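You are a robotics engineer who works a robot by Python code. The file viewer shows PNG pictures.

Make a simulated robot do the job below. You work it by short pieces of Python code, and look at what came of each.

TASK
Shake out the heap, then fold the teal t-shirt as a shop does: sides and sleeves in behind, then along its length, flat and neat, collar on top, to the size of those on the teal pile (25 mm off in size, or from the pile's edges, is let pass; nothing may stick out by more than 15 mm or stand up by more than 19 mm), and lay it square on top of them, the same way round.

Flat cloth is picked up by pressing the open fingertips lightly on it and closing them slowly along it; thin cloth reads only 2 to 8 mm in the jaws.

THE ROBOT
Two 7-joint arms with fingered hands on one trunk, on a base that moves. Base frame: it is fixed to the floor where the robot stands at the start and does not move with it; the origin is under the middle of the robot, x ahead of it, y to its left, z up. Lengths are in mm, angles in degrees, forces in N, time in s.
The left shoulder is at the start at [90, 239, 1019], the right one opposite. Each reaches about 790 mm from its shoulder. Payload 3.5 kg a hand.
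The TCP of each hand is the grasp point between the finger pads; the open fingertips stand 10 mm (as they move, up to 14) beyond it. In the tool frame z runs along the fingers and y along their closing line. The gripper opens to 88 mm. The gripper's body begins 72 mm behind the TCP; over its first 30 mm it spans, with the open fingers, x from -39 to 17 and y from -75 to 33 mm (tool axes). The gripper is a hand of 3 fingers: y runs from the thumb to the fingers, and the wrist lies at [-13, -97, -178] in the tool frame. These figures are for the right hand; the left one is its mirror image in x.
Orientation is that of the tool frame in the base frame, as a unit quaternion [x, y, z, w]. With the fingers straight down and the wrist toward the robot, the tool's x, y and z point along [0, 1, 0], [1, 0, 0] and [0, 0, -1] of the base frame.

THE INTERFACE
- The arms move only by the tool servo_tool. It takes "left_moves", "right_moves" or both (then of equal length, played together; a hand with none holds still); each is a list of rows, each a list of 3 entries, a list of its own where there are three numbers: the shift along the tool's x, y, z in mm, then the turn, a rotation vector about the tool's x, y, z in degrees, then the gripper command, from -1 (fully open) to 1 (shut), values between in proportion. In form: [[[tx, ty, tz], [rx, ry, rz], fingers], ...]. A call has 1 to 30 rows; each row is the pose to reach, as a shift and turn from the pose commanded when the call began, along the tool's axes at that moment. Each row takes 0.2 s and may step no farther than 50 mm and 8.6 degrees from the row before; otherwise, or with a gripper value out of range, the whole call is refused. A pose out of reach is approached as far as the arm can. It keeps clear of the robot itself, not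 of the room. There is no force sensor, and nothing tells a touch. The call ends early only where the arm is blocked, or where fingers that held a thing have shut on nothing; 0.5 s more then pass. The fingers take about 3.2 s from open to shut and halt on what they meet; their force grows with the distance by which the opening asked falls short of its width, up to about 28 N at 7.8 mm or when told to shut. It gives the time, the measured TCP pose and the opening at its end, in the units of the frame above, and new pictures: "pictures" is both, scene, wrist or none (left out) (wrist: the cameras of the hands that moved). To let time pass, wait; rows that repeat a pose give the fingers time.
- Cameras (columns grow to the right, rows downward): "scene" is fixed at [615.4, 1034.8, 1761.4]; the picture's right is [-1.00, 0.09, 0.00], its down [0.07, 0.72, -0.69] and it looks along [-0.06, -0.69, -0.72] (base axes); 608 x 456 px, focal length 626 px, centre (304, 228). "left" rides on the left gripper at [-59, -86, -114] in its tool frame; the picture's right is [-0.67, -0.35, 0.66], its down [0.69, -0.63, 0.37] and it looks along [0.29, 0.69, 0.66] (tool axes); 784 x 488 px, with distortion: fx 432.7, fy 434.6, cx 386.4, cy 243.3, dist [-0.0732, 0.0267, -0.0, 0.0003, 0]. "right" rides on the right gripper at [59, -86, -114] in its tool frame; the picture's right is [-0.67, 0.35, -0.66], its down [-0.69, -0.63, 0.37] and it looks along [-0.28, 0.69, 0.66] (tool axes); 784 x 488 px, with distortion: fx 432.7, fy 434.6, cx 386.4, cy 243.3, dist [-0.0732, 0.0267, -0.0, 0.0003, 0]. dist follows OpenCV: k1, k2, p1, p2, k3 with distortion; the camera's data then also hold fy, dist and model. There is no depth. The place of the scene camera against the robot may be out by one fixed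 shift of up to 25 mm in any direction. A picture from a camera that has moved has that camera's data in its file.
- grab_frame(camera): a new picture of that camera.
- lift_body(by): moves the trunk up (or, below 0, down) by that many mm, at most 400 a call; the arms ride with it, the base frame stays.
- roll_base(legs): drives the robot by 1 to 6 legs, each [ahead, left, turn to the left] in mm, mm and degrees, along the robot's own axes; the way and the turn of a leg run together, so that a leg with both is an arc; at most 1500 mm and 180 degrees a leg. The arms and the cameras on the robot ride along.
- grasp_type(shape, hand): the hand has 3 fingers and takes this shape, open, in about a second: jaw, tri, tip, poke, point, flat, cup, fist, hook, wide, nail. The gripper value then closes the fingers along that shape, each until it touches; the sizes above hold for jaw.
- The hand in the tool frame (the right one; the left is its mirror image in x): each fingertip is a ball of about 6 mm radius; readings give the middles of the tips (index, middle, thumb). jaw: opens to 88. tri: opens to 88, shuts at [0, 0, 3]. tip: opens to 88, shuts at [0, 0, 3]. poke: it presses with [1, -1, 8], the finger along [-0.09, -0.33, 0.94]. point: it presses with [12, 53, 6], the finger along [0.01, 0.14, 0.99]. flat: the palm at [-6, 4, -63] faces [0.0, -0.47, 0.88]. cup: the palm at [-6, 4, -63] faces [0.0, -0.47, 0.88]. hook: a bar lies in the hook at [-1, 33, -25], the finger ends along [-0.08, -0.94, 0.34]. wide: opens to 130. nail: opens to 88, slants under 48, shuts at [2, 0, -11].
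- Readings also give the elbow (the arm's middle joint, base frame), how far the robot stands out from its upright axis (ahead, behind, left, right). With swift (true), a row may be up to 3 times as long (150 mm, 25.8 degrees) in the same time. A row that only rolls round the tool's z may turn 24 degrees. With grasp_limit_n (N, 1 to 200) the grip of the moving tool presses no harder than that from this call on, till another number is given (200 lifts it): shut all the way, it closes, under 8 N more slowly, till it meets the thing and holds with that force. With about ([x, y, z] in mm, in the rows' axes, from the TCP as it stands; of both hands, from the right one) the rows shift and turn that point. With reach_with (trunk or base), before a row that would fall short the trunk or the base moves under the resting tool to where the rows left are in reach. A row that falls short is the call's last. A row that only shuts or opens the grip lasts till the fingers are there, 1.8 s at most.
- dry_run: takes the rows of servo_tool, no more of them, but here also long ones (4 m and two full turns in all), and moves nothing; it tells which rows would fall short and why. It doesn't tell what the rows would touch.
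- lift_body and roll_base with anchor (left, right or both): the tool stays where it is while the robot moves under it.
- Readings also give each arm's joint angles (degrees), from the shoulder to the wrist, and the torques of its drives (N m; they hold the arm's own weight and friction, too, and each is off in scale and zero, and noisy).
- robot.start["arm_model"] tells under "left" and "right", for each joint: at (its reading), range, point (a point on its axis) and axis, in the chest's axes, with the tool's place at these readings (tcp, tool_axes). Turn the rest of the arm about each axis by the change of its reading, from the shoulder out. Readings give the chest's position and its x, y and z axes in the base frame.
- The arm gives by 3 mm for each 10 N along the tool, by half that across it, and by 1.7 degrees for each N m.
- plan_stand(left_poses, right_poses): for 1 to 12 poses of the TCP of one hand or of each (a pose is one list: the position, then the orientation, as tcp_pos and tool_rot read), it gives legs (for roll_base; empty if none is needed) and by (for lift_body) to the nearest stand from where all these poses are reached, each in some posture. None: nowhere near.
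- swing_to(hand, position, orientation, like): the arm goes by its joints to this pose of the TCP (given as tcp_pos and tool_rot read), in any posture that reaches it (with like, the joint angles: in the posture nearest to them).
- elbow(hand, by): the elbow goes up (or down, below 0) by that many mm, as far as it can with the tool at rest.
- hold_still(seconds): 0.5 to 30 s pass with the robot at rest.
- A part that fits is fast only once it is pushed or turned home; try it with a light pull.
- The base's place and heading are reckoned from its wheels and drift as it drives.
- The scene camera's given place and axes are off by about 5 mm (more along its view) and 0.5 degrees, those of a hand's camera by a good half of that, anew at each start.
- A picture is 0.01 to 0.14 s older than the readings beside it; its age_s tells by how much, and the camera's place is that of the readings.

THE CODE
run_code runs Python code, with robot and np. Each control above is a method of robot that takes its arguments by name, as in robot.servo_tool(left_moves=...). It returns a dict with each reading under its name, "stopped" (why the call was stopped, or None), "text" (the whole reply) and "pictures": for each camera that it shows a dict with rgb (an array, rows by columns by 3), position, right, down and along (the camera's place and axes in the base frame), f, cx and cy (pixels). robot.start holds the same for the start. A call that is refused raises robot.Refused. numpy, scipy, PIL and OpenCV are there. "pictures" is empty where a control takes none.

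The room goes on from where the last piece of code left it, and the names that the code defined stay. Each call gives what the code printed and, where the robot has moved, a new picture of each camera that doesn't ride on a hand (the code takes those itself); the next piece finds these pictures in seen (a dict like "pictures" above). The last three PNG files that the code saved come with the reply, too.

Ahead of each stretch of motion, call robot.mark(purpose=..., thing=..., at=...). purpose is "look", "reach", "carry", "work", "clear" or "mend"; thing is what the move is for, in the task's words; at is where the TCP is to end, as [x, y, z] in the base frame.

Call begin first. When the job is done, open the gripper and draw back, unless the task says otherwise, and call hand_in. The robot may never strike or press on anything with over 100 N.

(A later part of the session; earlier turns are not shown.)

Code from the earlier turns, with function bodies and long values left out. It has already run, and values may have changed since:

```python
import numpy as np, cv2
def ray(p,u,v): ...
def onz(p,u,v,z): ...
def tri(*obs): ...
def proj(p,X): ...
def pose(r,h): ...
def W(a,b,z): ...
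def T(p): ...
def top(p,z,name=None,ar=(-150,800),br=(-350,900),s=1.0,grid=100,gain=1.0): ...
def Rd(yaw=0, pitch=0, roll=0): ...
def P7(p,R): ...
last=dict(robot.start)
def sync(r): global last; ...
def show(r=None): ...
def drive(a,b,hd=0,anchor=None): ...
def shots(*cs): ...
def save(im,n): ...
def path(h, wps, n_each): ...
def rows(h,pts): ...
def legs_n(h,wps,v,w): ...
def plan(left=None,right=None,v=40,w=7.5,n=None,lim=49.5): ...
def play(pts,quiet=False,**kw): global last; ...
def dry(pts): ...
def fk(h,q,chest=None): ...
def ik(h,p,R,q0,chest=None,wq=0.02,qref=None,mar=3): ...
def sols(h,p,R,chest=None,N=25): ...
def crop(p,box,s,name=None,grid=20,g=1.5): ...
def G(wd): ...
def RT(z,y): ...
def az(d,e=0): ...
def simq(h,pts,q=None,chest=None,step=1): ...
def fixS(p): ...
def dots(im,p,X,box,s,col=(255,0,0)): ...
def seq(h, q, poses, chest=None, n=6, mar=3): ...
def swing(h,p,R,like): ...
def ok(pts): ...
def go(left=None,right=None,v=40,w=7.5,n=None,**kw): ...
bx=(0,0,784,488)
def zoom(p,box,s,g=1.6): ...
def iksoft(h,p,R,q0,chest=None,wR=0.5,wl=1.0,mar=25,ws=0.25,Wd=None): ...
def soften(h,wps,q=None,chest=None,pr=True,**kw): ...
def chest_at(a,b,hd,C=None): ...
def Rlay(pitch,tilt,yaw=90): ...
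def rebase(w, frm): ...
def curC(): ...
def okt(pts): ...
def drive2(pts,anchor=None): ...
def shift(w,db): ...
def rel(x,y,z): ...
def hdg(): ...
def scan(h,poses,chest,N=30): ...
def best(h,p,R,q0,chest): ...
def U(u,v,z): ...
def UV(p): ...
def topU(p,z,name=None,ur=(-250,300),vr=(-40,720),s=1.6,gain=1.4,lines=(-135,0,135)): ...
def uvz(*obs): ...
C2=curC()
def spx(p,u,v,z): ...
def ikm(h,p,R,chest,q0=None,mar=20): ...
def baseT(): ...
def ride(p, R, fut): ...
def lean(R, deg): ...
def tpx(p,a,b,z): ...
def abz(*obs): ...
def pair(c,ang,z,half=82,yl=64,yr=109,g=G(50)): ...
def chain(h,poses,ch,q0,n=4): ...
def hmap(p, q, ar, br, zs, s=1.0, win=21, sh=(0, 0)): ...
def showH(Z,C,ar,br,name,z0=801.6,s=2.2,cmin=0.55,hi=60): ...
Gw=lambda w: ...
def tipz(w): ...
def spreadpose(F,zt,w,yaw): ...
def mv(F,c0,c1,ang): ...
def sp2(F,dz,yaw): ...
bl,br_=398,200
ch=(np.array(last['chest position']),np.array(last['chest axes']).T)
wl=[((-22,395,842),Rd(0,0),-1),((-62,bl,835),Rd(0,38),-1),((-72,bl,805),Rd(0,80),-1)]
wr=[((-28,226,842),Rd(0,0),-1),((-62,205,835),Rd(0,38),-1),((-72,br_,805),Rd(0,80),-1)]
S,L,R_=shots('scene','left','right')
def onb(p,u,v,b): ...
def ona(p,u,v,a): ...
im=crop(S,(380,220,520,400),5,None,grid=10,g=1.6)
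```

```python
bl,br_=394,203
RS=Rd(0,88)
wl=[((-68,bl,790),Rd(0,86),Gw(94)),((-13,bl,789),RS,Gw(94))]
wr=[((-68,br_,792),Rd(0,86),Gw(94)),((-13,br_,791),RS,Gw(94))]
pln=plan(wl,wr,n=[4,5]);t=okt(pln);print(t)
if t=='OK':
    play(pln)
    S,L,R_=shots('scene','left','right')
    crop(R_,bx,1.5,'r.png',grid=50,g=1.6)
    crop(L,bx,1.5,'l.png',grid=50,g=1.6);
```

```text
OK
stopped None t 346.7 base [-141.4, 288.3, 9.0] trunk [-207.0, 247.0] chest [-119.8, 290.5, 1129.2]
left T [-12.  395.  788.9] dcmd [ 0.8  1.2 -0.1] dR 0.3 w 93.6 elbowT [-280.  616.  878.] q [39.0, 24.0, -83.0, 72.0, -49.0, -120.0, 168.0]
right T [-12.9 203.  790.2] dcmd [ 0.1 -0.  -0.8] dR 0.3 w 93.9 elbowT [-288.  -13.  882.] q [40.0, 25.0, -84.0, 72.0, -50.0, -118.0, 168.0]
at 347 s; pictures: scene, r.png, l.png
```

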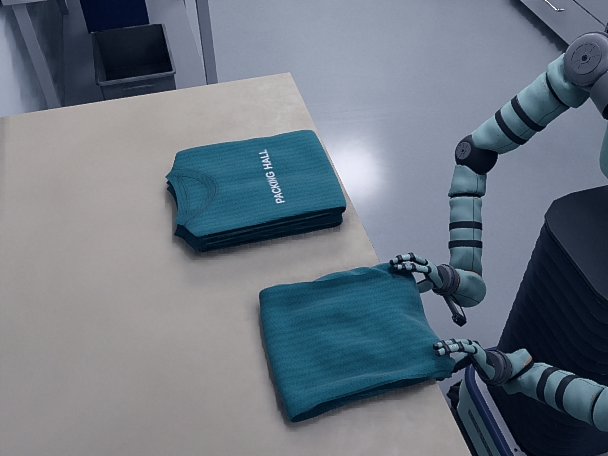

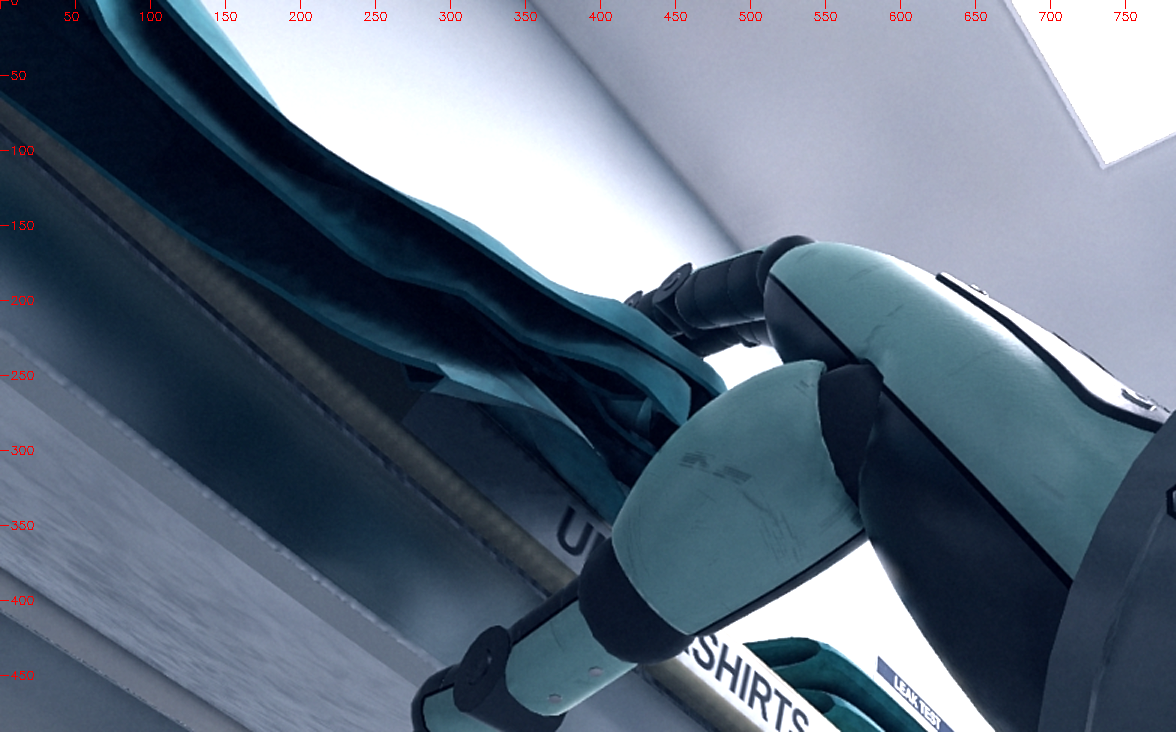

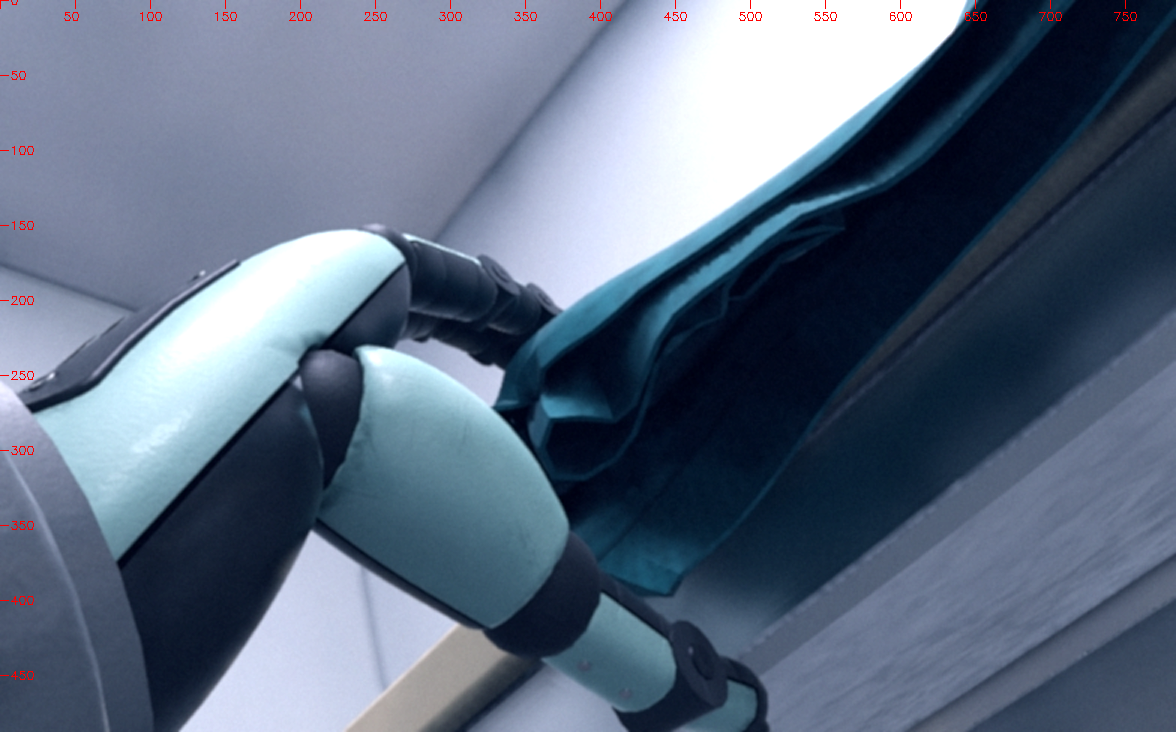

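```python
go([((-13,bl,808),Rd(0,86),Gw(8))],[((-12.5,br_,809),Rd(0,86),Gw(8))],n=[14],quiet=True)
go([(None,None,1)],[(None,None,1)],n=[1])
print(last['left_fingertips'],last['right_fingertips'])
S,L,R_=shots('scene','left','right')
top(S,812,'s.png',ar=(-160,340),br=(100,520),s=2,grid=50,gain=1.5)
crop(R_,bx,1.5,'r.png',grid=50,g=1.8)
crop(L,bx,1.5,'l.png',grid=50,g=1.8);
```

```text
stopped None t 351.5 base [-141.4, 288.3, 9.1] trunk [-207.0, 247.0] chest [-120.2, 290.4, 1129.3]
left T [-12.5 394.3 808. ] dcmd [0.5 0.4 0. ] dR 0.4 w 5.4 elbowT [-273.  631.  888.] q [41.0, 27.0, -84.0, 80.0, -48.0, -118.0, 162.0]
right T [-12.6 203.5 808.4] dcmd [-0.2  0.5 -0.6] dR 0.1 w 6.0 elbowT [-283.  -28.  891.] q [42.0, 28.0, -84.0, 80.0, -48.0, -116.0, 163.0]
[[-4.9, 8.7, 3.5], [7.0, 6.6, 3.0], [-0.4, -8.8, 2.3]] [[4.1, 9.8, 1.7], [-8.6, 10.4, 2.7], [0.2, -7.4, 1.7]]
at 354 s; pictures: scene, s.png, r.png, l.png
```

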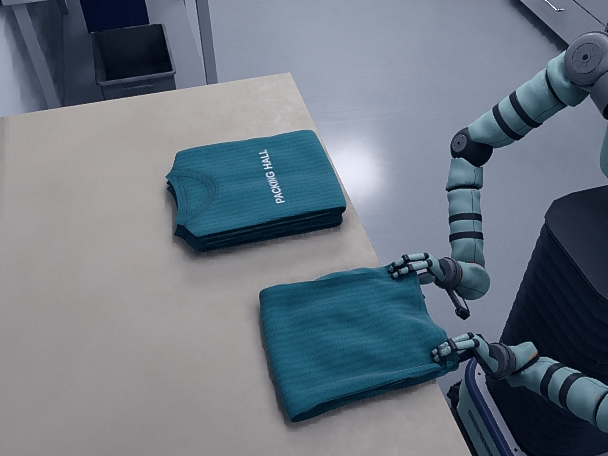

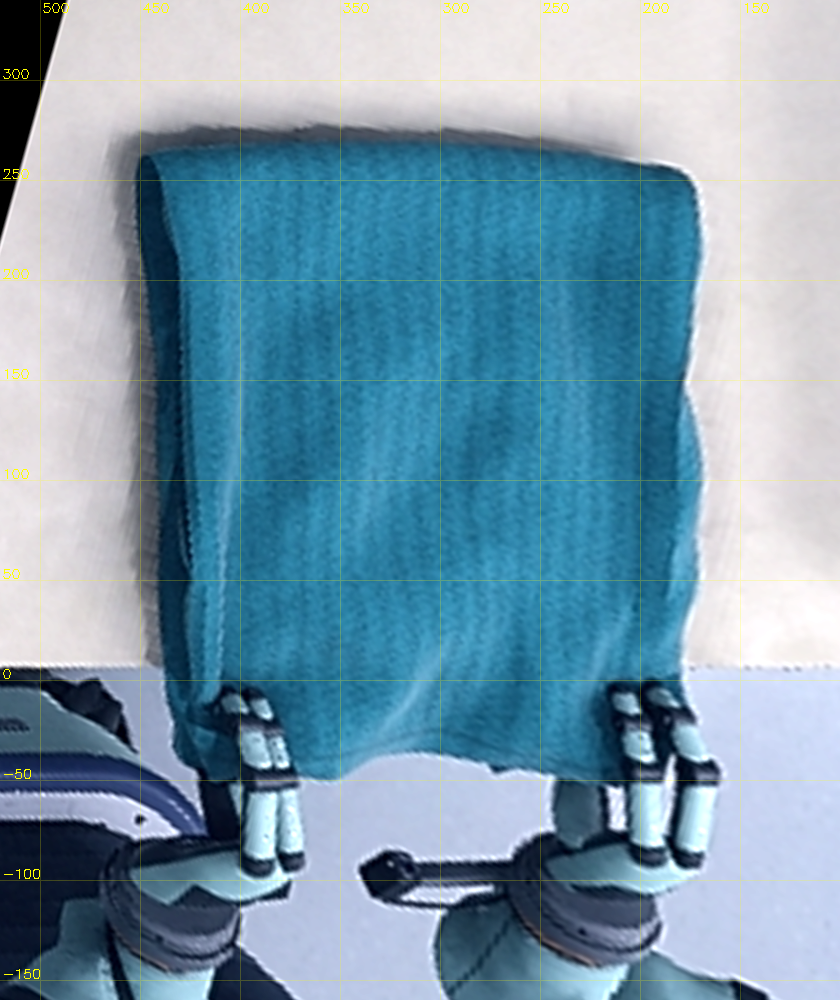

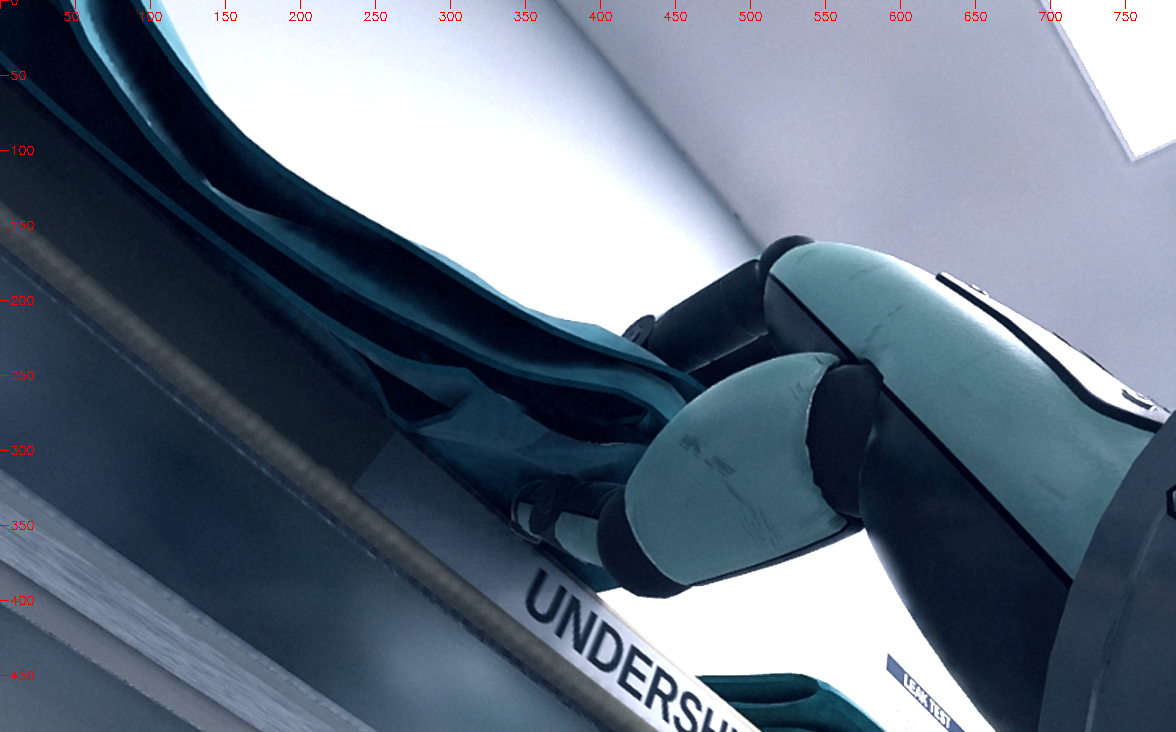

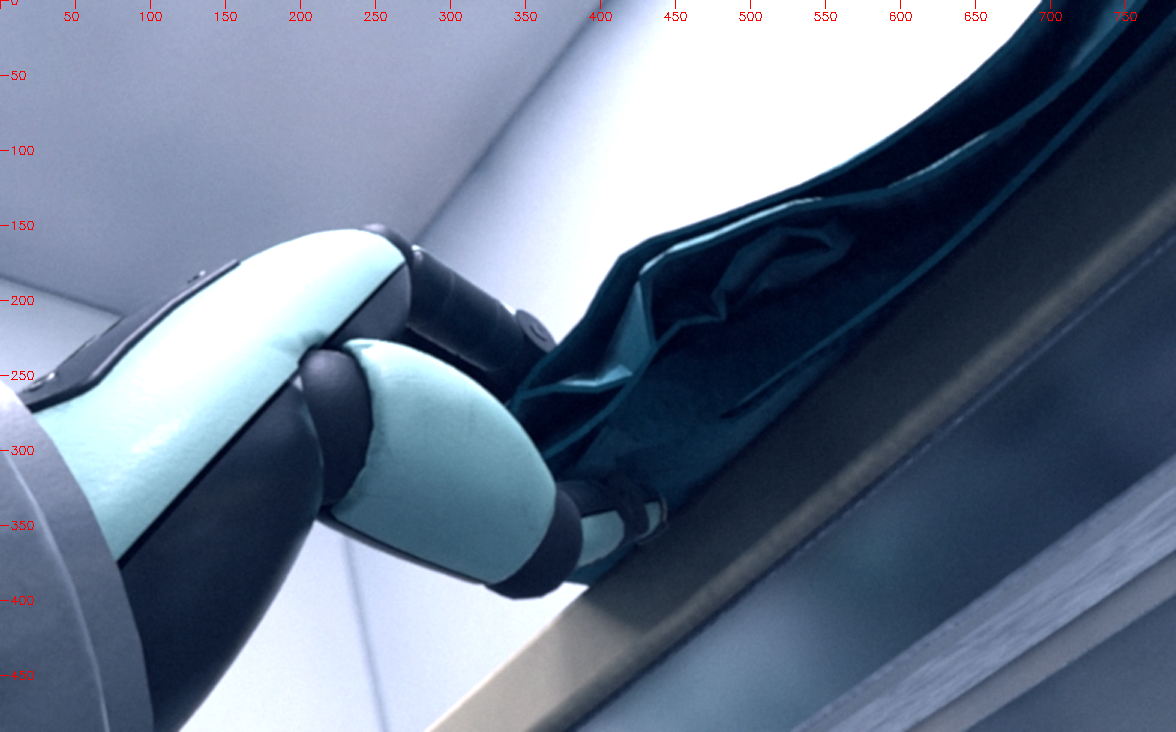

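```python
up=[((-8,865),72),((20,950),50),((55,1050),25),((60,1130),8),((50,1185),0)]
wl=[((a,bl,z),Rd(0,p),1) for (a,z),p in up];wr=[((a,br_,z),Rd(0,p),1) for (a,z),p in up]
print(okt(plan(wl,wr)))
ch=(np.array(last['chest position']),np.array(last['chest axes']).T)
o=chain('right',[(x[0],x[1]) for x in wr],ch,last['right_joint angles'])
for x in o: print(x)
q0=o[-1][0]
for ab in (-300,-350,-400):
    ch=chest_at(ab,-85,0,curC());print(ab)
    lay=[((ab+564,1185),0),((15,1150),0),((110,1100),-15),((210,1020),-25),((280,940),-35),((318,890),-42),((390,930),-42)]
    for x in chain('right',[((a,-190,z),Rd(0,p)) for (a,z),p in lay],ch,q0): print('  ',x)
```

```text
OK
([47, 38, -83, 105, -34, -108, 143], 0, 29)
([56, 45, -66, 125, 5, -103, 118], 0, 19, 'elb', [-228, -93, 988])
([71, 42, -42, 117, 60, -115, 102], 0, 18, 'elb', [-179, -63, 1055])
([85, 36, -30, 99, 93, -137, 103], 0, 27, 'elb', [-149, -15, 1112])
([97, 38, -33, 87, 112, -144, 108], 0, 20, 'elb', [-148, -6, 1179])
-300
   ([97, 40, -34, 88, 113, -144, 109], 0, 20)
   ([122, 65, -55, 140, 145, -126, 148], 0, 4, 'elb', [-17, -481, 1302])
   ([96, 55, -47, 120, 141, -139, 136], 0, 8, 'elb', [39, -469, 1192])
   ([83, 42, -45, 94, 125, -138, 114], 0, 24, 'elb', [61, -430, 1111])
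   ([82, 27, -42, 60, 110, -131, 88], 0, 27, 'elb', [73, -362, 1076])
   ([94, 12, -51, 12, 104, -110, 53], 7, 10, 'elb', [75, -263, 1113])
   ([99, 15, -68, 11, 115, -100, 48], 55, 9, 'elb', [78, -268, 1137])
-350
   ([97, 40, -34, 88, 113, -144, 109], 0, 20)
   ([108, 60, -47, 133, 144, -140, 148], 0, 11, 'elb', [-32, -475, 1250])
   ([92, 50, -44, 109, 136, -143, 130], 0, 16, 'elb', [1, -453, 1169])
   ([84, 34, -38, 79, 117, -141, 104], 0, 20, 'elb', [21, -394, 1100])
   ([93, 16, -38, 26, 94, -118, 62], 0, 24, 'elb', [30, -290, 1119])
   ([95, 13, -67, 11, 114, -99, 48], 41, 9, 'elb', [26, -266, 1117])
   ([99, 16, -76, 11, 119, -90, 44], 90, 9, 'elb', [28, -272, 1137])
-400
   ([97, 40, -34, 88, 113, -144, 109], 0, 20)
   ([107, 60, -51, 125, 132, -131, 133], 0, 19, 'elb', [-82, -478, 1244])
   ([98, 51, -54, 98, 125, -127, 111], 0, 25, 'elb', [-50, -446, 1194])
   ([94, 34, -53, 60, 113, -120, 83], 0, 38, 'elb', [-22, -373, 1148])
   ([100, 15, -68, 11, 114, -99, 48], 31, 9, 'elb', [-23, -265, 1142])
   ([97, 15, -80, 11, 122, -89, 43], 76, 9, 'elb', [-23, -270, 1118])
   ([100, 16, -83, 11, 121, -80, 40], 125, 9, 'elb', [-21, -275, 1136])
at 357 s; pictures: scene
```

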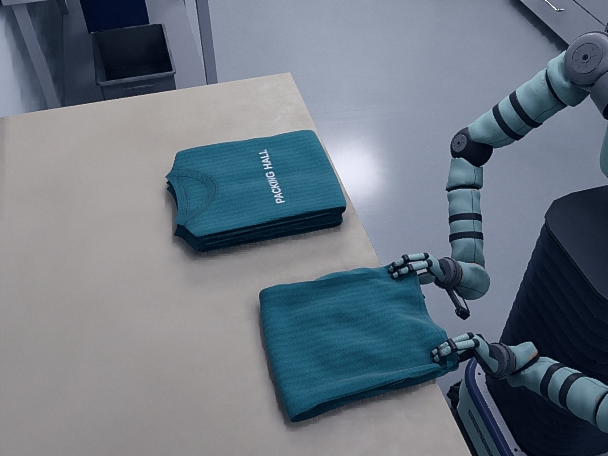

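```python
for aend,pe in((-150,-12),(-120,-8),(-90,-5)):
    up=[((-12,870),72),((-10,960),50),((-25,1060),25),(((aend-25)/2,1140),5),((aend,1185),pe)]
    wl=[((a,bl,z),Rd(0,p),1) for (a,z),p in up];wr=[((a,br_,z),Rd(0,p),1) for (a,z),p in up]
    print(aend,okt(plan(wl,wr)),'|',okt(plan(wl+[((-185,bl,1140),Rd(0,-18),1)],wr+[((-185,br_,1140),Rd(0,-18),1)])))
    print(chain('right',[(x[0],x[1]) for x in wr],(np.array(last['chest position']),np.array(last['chest axes']).T),last['right_joint angles'])[-1])
for ab in (-285,-305,-330):
    ch=chest_at(ab,-85,0,C2);print(ab)
    lay=[((210,1020),-25),((280,940),-35),((318,890),-45),((380,925),-45)]
    for x in chain('right',[((a,-190,z),Rd(0,p)) for (a,z),p in lay],ch,[105,60,-60,100,125,-130,110]): print('  ',x)
```

```text
-150 OK | OK
([65, -23, -4, 132, 22, -164, 58], 164, 0, 'elb', [-242, 230, 972])
-120 OK | OK
([73, -23, 6, 124, 25, -164, 57], 137, 0, 'elb', [-224, 236, 1004])
-90 OK | OK
([83, -23, 18, 114, 25, -164, 55], 110, 0, 'elb', [-210, 244, 1044])
-285
   ([139, 64, -80, 99, 152, -119, 108], 0, 12)
   ([121, 54, -73, 82, 147, -125, 101], 0, 13, 'elb', [130, -423, 1078])
   ([110, 41, -61, 60, 148, -142, 102], 0, 16, 'elb', [157, -376, 1015])
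   ([124, 22, -67, 12, 142, -141, 73], 9, 10, 'elb', [150, -261, 1056])
-305
   ([136, 62, -77, 95, 151, -122, 107], 0, 13)
   ([119, 50, -69, 75, 146, -129, 100], 0, 14, 'elb', [118, -410, 1067])
   ([111, 36, -59, 51, 146, -144, 97], 0, 18, 'elb', [140, -353, 1015])
   ([124, 22, -68, 11, 138, -135, 68], 23, 9, 'elb', [131, -263, 1056])
-330
   ([132, 59, -73, 89, 150, -126, 106], 0, 14)
   ([119, 46, -68, 66, 144, -130, 96], 0, 16, 'elb', [100, -391, 1063])
   ([116, 30, -65, 33, 143, -139, 83], 0, 20, 'elb', [116, -313, 1030])
   ([124, 23, -74, 11, 139, -128, 63], 41, 9, 'elb', [106, -265, 1055])
at 363 s; pictures: scene
```

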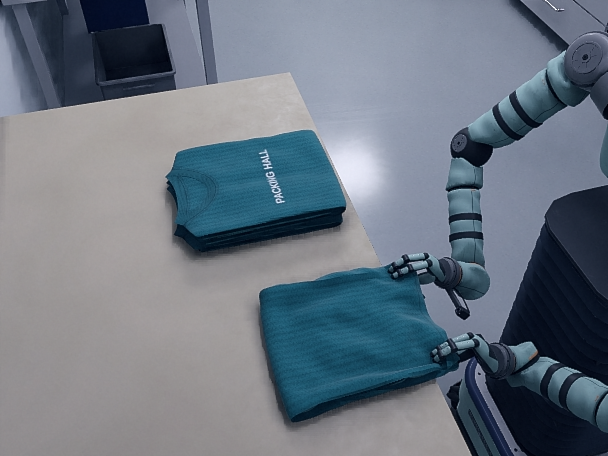

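```python
up=[((-8,865),72),((20,950),50),((40,1050),26),((5,1145),5),((-100,1190),-8)]
wl=[((a,bl+1,z),Rd(0,p),1) for (a,z),p in up];wr=[((a,br_-1,z),Rd(0,p),1) for (a,z),p in up]
pln=plan(wl,wr,n=[4,4,5,5,7]);t=okt(pln);print(t)
if t=='OK':
    robot.mark(purpose='carry',thing='teal t-shirt',at=W(318,-190,890).tolist())
    play(pln)
    S,L,R_=shots('scene','left','right')
    crop(R_,bx,1.5,'r.png',grid=50,g=1.5)
    crop(L,bx,1.5,'l.png',grid=50,g=1.5);
```

```text
OK
stopped None t 368.7 base [-141.4, 288.3, 9.1] trunk [-207.0, 247.0] chest [-119.9, 290.4, 1128.6]
left T [-100.4  395.9 1189.4] dcmd [-0.6  0.8 -0.6] dR 0.4 w 2.7 elbowT [-193.  676. 1276.] q [115.0, 59.0, -54.0, 114.0, 146.0, -135.0, 133.0]
right T [-100.2  201.9 1190.2] dcmd [-0.1 -0.2  0.2] dR 0.5 w 3.9 elbowT [-206.  -75. 1272.] q [114.0, 59.0, -52.0, 114.0, 144.0, -134.0, 129.0]
at 370 s; pictures: scene, r.png, l.png
```

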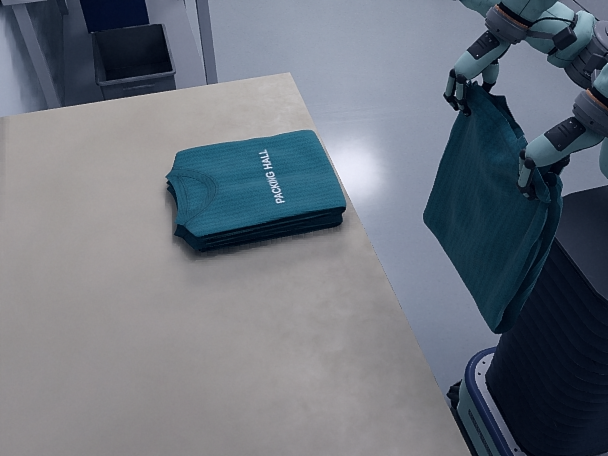

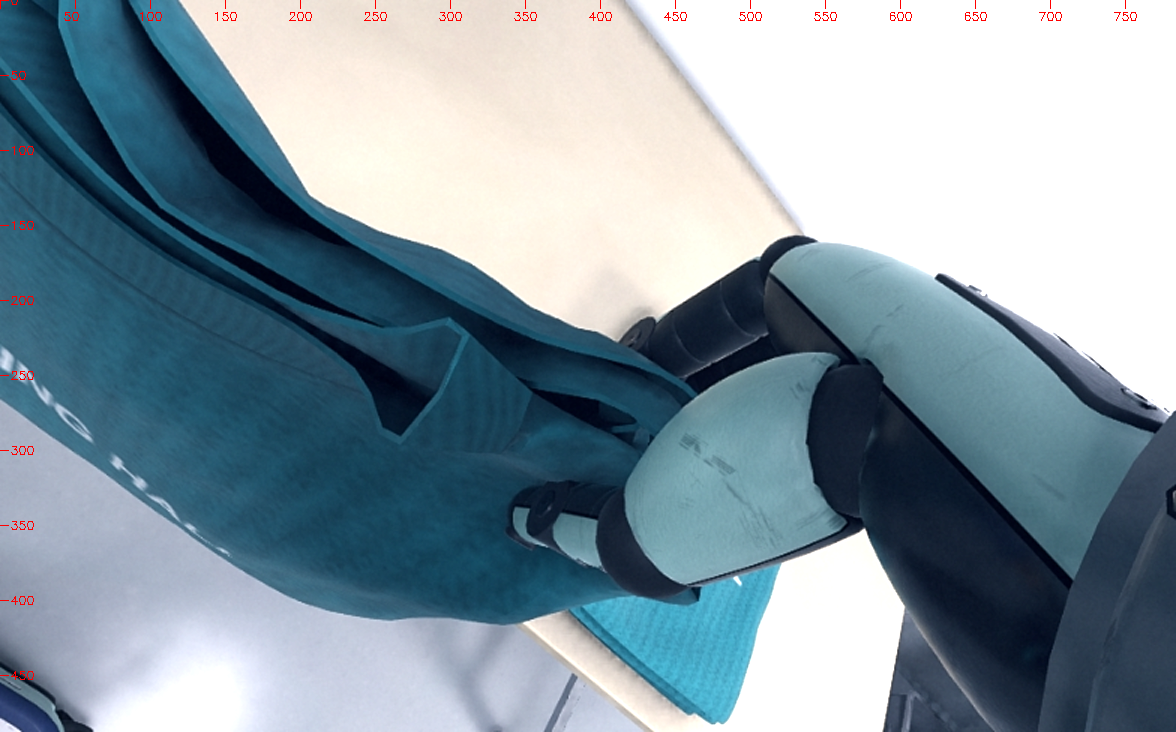

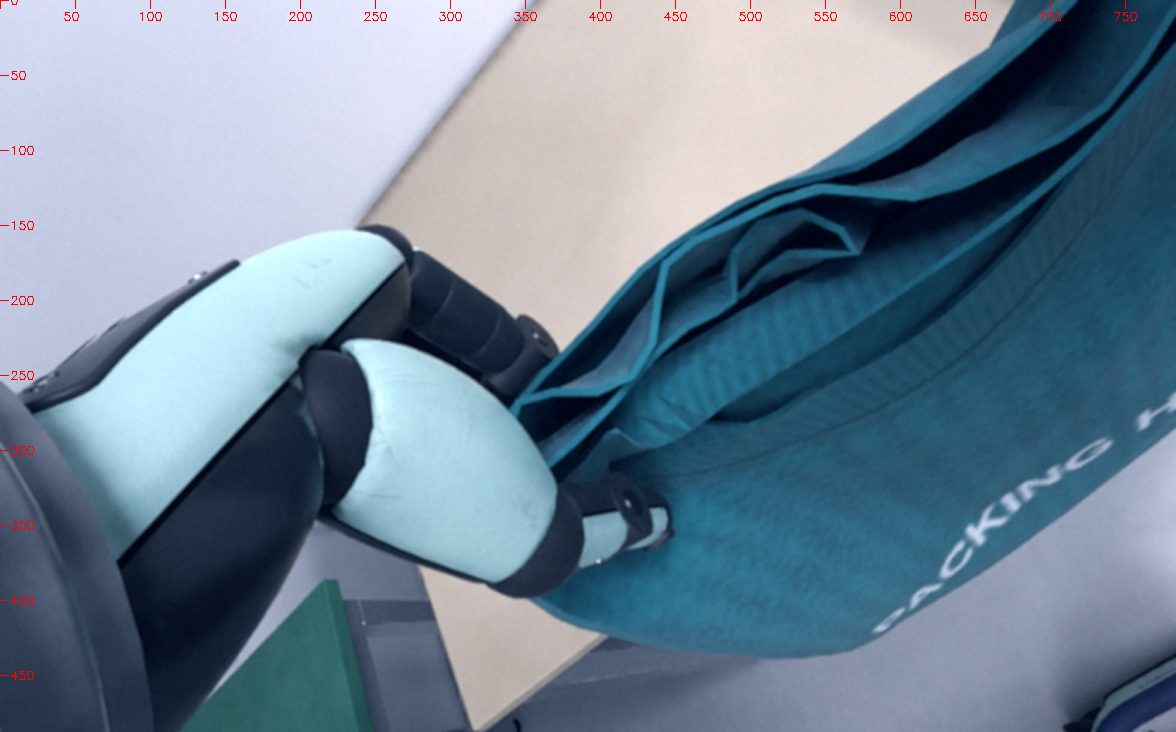

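```python
print(onb(S,424,218,178),onb(S,497,333,440))
drive2([(-290,-100,0)])
S,L,R_=shots('scene','left','right')
crop(R_,bx,1.5,'r.png',grid=50,g=1.3)
crop(L,bx,1.5,'l.png',grid=50,g=1.3)
im=crop(S,(150,0,400,270),4,None,grid=10,g=1.6)
for h in('left','right'):
    p,R=pose(last,h)
    for t in last[h+'_fingertips']:
        q=proj(S,(p+R.apply(t))[None])[0];cv2.circle(im,(int((q[0]-150+.5)*4),int((q[1]-0+.5)*4)),12,(255,0,0),1)
save(im,'s.png')
```

```text
[-68. 178. 925.] [-85. 440. 912.]
stopped None t 373.3 base [143.5, -82.2, 9.7] trunk [-206.0, 248.0] chest [168.5, -77.1, 1128.6]
left T [ 117.6  -11.  1189.3] dcmd [0. 0. 0.] dR 0.0 w 2.7 elbowT [  21.  268. 1277.] q [115.0, 59.0, -54.0, 114.0, 146.0, -135.0, 133.0]
right T [ 120.7 -204.9 1189.3] dcmd [0. 0. 0.] dR 0.0 w 3.9 elbowT [  18. -483. 1272.] q [114.0, 59.0, -52.0, 114.0, 144.0, -134.0, 129.0]
base T [-298.1 -106.1    0. ]
at 374 s; pictures: scene, r.png, l.png, s.png
```

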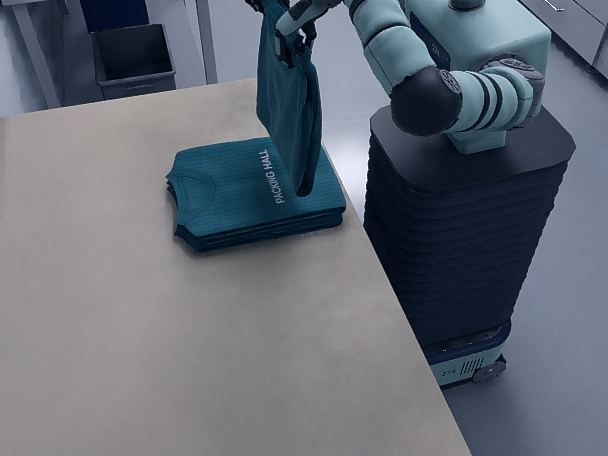

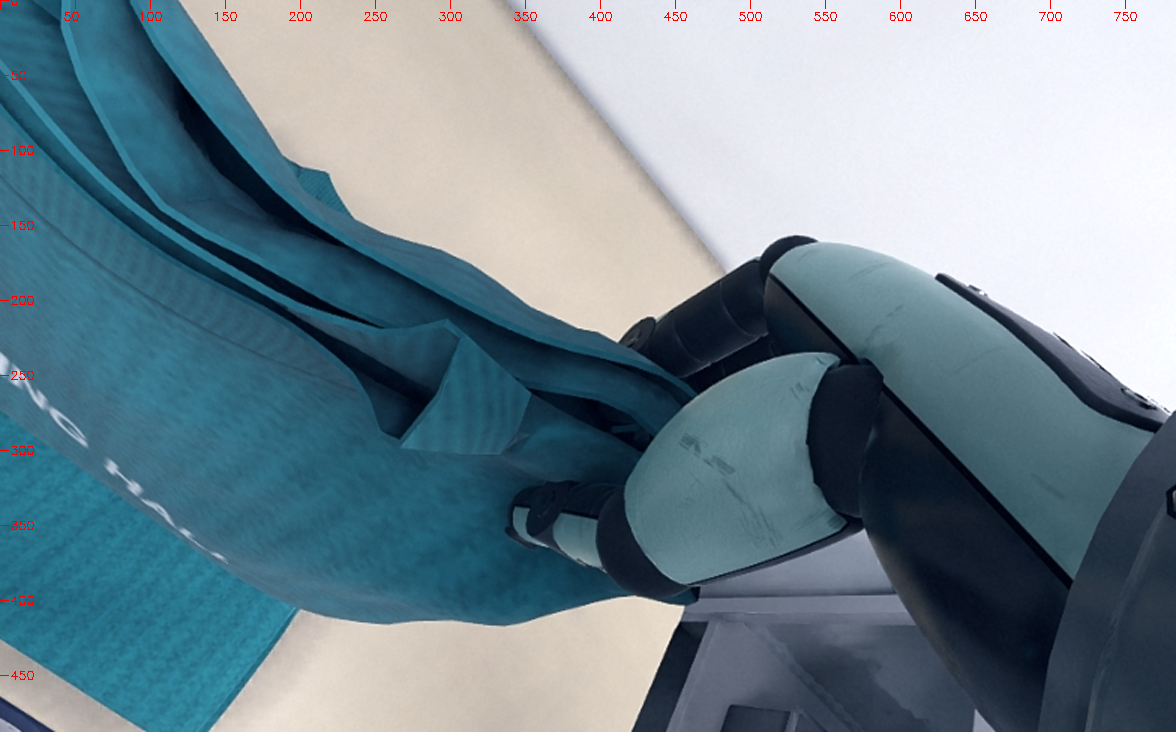

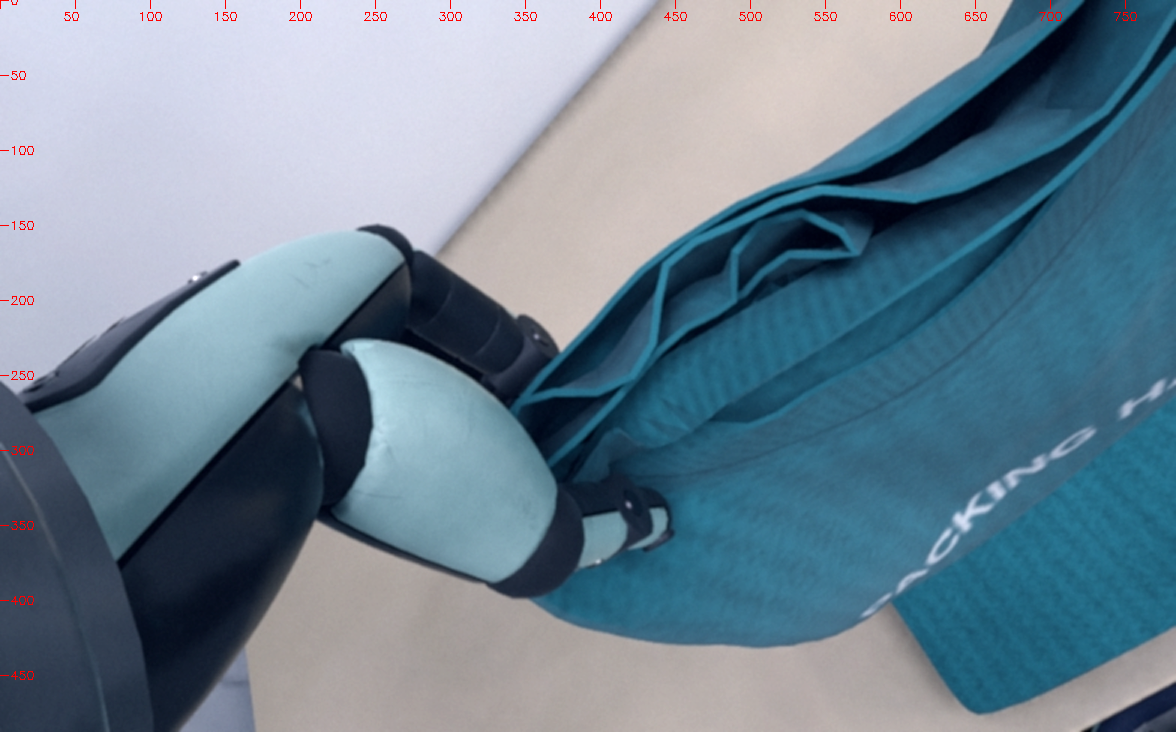

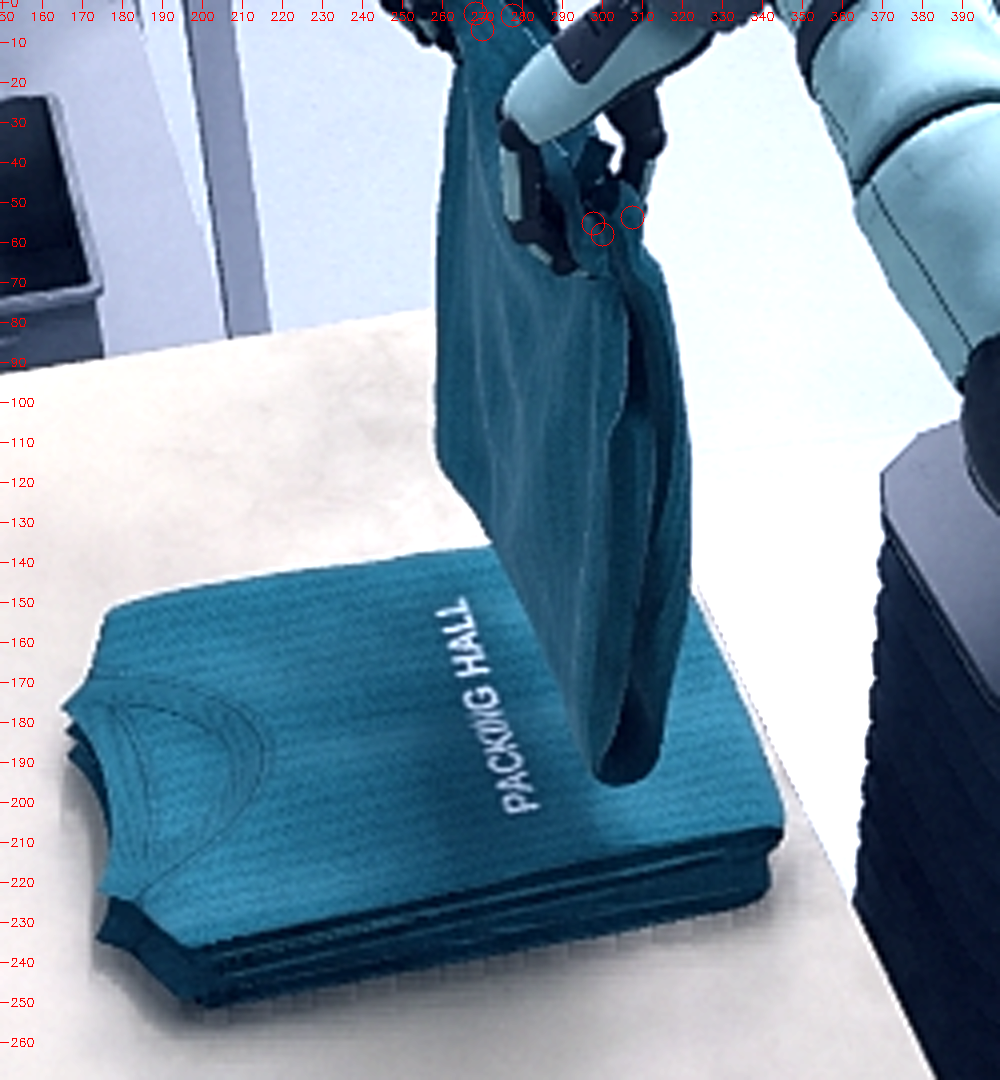

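```python
ims=[top(p,855,None,ar=(-40,420),br=(-290,90),s=1.35,grid=50,gain=1.3) for p in (L,R_,S)]
save(np.hstack(ims),'l.png')
f=lambda p,u,v,z:T(onz(p,u/1.5,v/1.5,z))[:2].round().tolist()
print('L left edge',f(L,893,603,853),f(L,955,695,853),'near edge',f(L,1020,704,850),f(L,1170,632,850),'table edge',f(L,1085,731,801.6),f(L,1175,686,801.6))
print('R right edge',f(R_,298,610,853),f(R_,208,731,853),'near edge',f(R_,3,641,850),f(R_,145,730,850),'neck',f(R_,327,172,848),'table edge',f(R_,2,685,801.6),f(R_,70,731,801.6))
g=lambda u,v,z:T(onz(S,u,v,z))[:2].round().tolist()
print('S left edge',g(197,236.5,853),g(270,222,853),g(343,207,853),'bottom',g(200,251,803),g(338,225,803),'neck',g(165,176,848),g(174,222,848),'near',g(344,200,850),g(323,150,850))
print('tips',[T(pose(last,'left')[0]+pose(last,'left')[1].apply(t)).round() for t in last['left_fingertips']],T(onz(S,295,65,1186)).round())
```

```text
L left edge [101.0, 16.0] [42.0, 20.0] near edge [23.0, -6.0] [16.0, -89.0] table edge [-7.0, -19.0] [-9.0, -73.0]
R right edge [111.0, -248.0] [32.0, -249.0] near edge [15.0, -134.0] [16.0, -221.0] neck [373.0, -46.0] table edge [-5.0, -150.0] [-7.0, -195.0]
S left edge [347.0, 42.0] [199.0, 42.0] [43.0, 40.0] bottom [346.0, 36.0] [52.0, 40.0] neck [387.0, -162.0] [386.0, -15.0] near [34.0, 17.0] [29.0, -153.0]
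tips [array([ 123.,  -16., 1186.]), array([ 122.,   -4., 1187.]), array([ 106.,  -13., 1188.])] [ 135.   13. 1186.]
at 374 s; pictures: l.png
```

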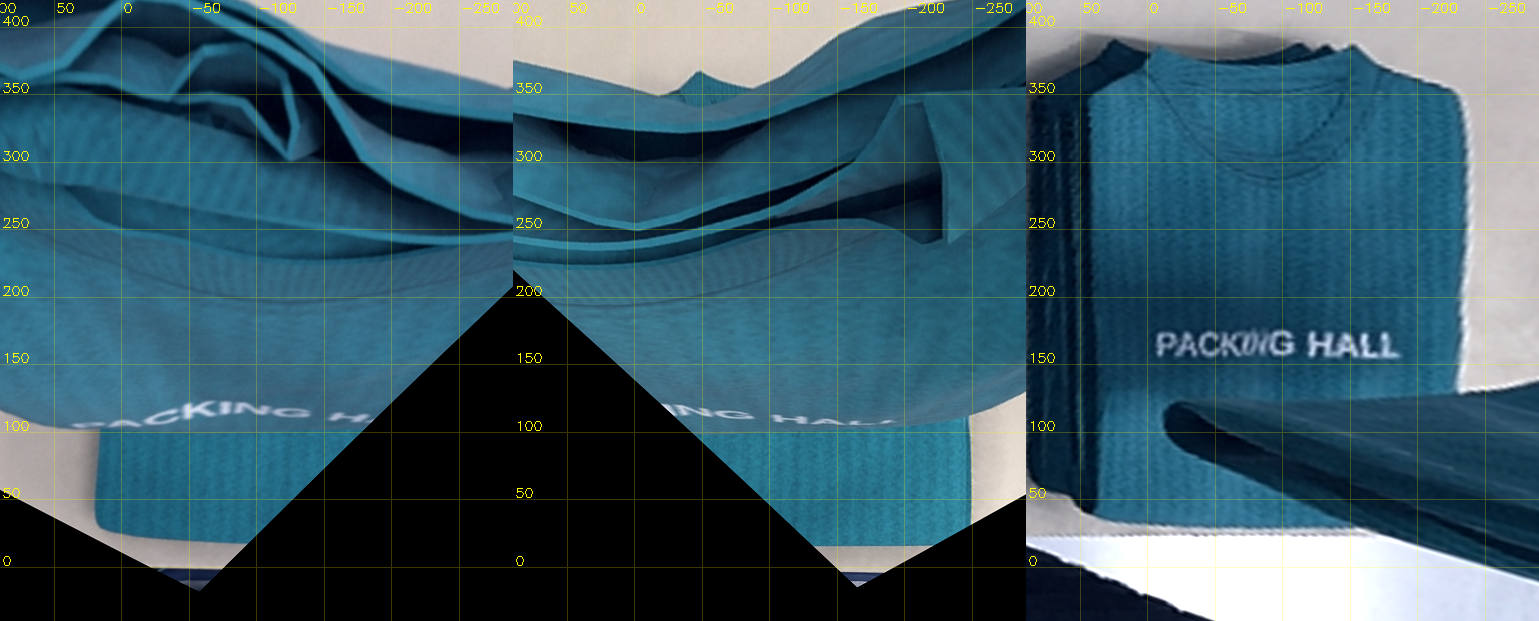

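```python
for z in (905,915,925): print(z,np.array(g(304,196,z))-[12,21],np.array(g(259,116,z))-[12,21])
hl,hr=-22,-215
def both(path,g=1): return [((a,hl,z),Rd(0,p),g) for (a,z),p in path],[((a,hr,z),Rd(0,p),g) for (a,z),p in path]
lay1=[((25,1165),-14),((45,1138),-16),((110,1095),-20),((185,1035),-26)]
print(okt(plan(*both(lay1))))
lay2=[((250,965),-32),((285,915),-38),((298,893),-40)]
print(okt(plan(*both(lay1+lay2))))
print(okt(plan(*both(lay1+lay2+[((350,915),-30)]))))
```

```text
905 [115.  18.] [ 143. -265.]
915 [118.  29.] [ 145. -252.]
925 [121.  39.] [ 148. -238.]
OK
OK
OK
at 374 s; pictures: scene
```

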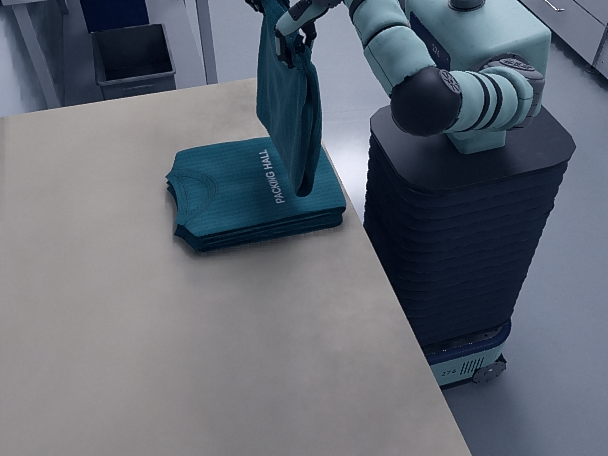

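```python
hl,hr=-20,-213
lay1=[((40,1178),-13),((8,1140),-16),((48,1126),-18),((108,1096),-22)]
pln=plan(*both(lay1),n=[4,4,3,4]);t=okt(pln);print(t)
if t=='OK':
    play(pln)
    S,L,R_=shots('scene','left','right')
    crop(S,(150,30,400,270),4,'s.png',grid=10,g=1.6)
    ims=[top(p,862,None,ar=(-40,300),br=(-290,90),s=1.8,grid=50,gain=1.3) for p in (L,R_)]
    save(np.hstack(ims),'l.png')
```

```text
OK
stopped None t 378.5 base [143.5, -82.2, 9.7] trunk [-206.0, 248.0] chest [168.1, -77.1, 1129.3]
left T [ 107.8  -20.4 1095.8] dcmd [-0.1 -0.5 -0.2] dR 0.1 w 2.7 elbowT [  40.  269. 1231.] q [105.0, 57.0, -59.0, 116.0, 142.0, -125.0, 128.0]
right T [ 108.7 -212.9 1095.3] dcmd [ 0.7  0.2 -0.7] dR 0.1 w 3.6 elbowT [  31. -497. 1218.] q [101.0, 59.0, -55.0, 118.0, 143.0, -128.0, 128.0]
at 381 s; pictures: scene, s.png, l.png
```

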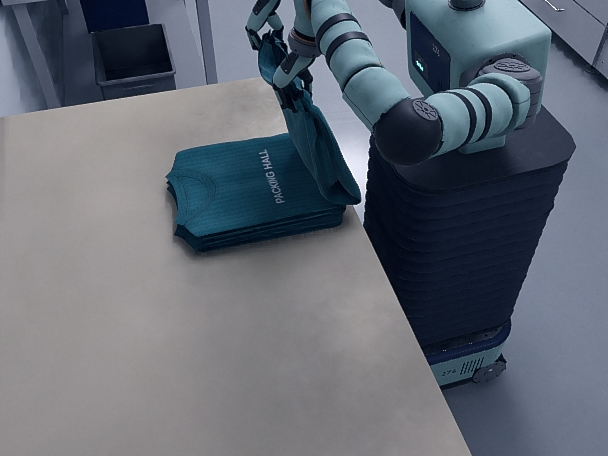

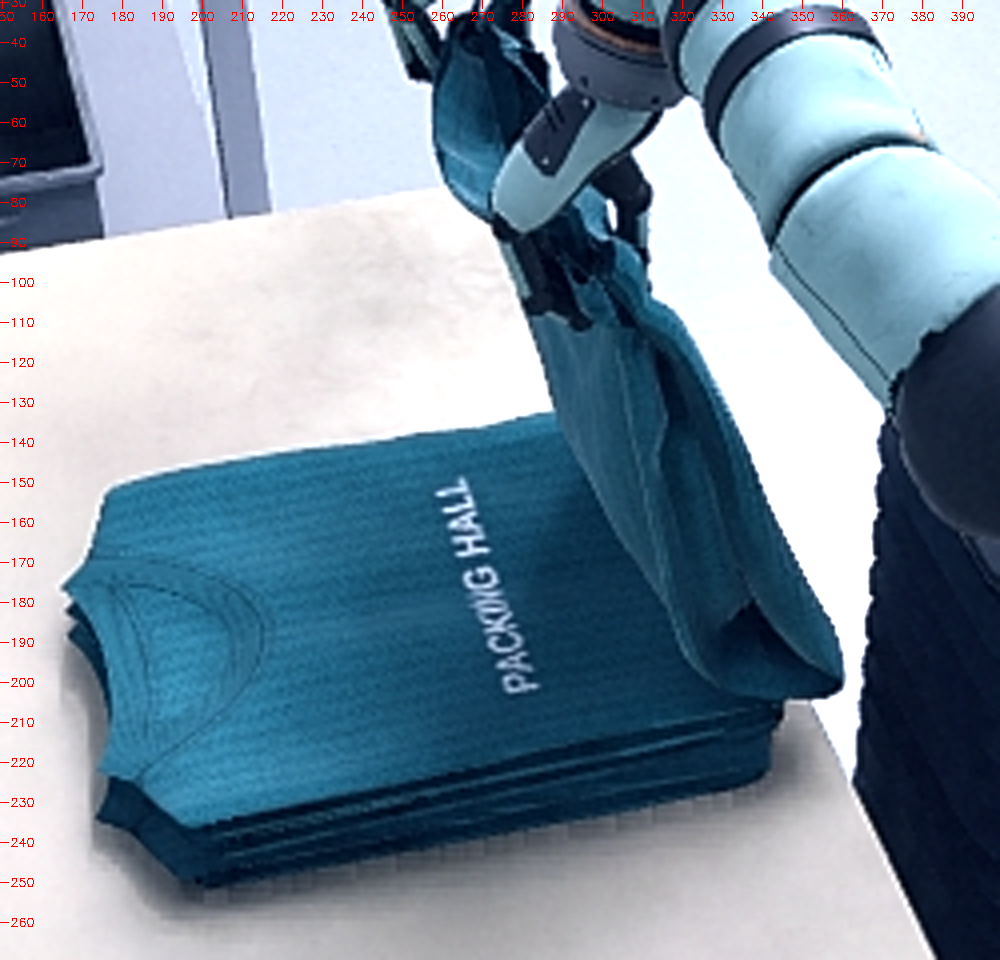

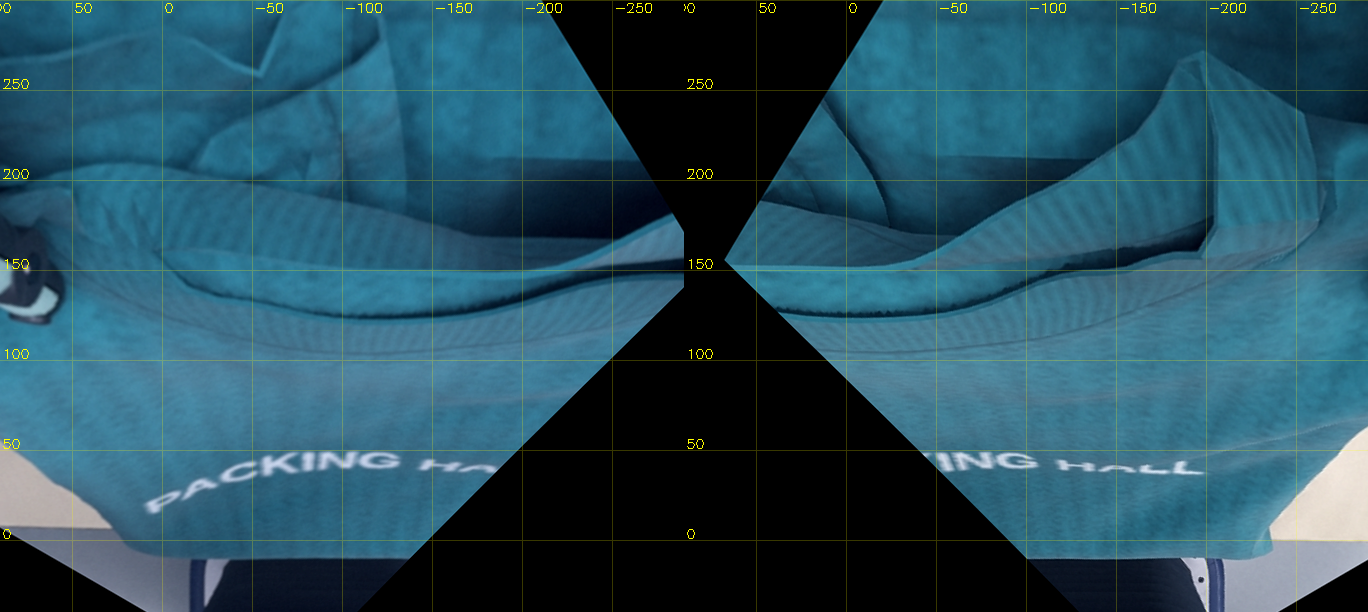

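```python
hl,hr=-24,-217
lay2=[((160,1082),-26),((218,1030),-31)]
pln=plan(*both(lay2),n=[4,5]);t=okt(pln);print(t)
if t=='OK':
    play(pln)
    S,L,R_=shots('scene','left','right')
    crop(S,(150,30,400,270),4,'s.png',grid=10,g=1.6)
    ims=[top(p,866,None,ar=(-40,300),br=(-290,90),s=1.8,grid=50,gain=1.3) for p in (L,R_)]
    save(np.hstack(ims),'l.png')
```

```text
OK
stopped None t 383.6 base [143.5, -82.2, 9.7] trunk [-206.0, 248.0] chest [169.2, -76.9, 1127.7]
left T [ 218.   -23.7 1029.6] dcmd [-0.   0.3 -0.4] dR 0.2 w 2.7 elbowT [  74.  223. 1161.] q [94.0, 44.0, -58.0, 87.0, 132.0, -128.0, 108.0]
right T [ 217.6 -216.8 1029.8] dcmd [-0.4  0.2 -0.2] dR 0.1 w 3.3 elbowT [  65. -455. 1150.] q [91.0, 46.0, -54.0, 89.0, 132.0, -132.0, 108.0]
at 384 s; pictures: scene, s.png, l.png
```

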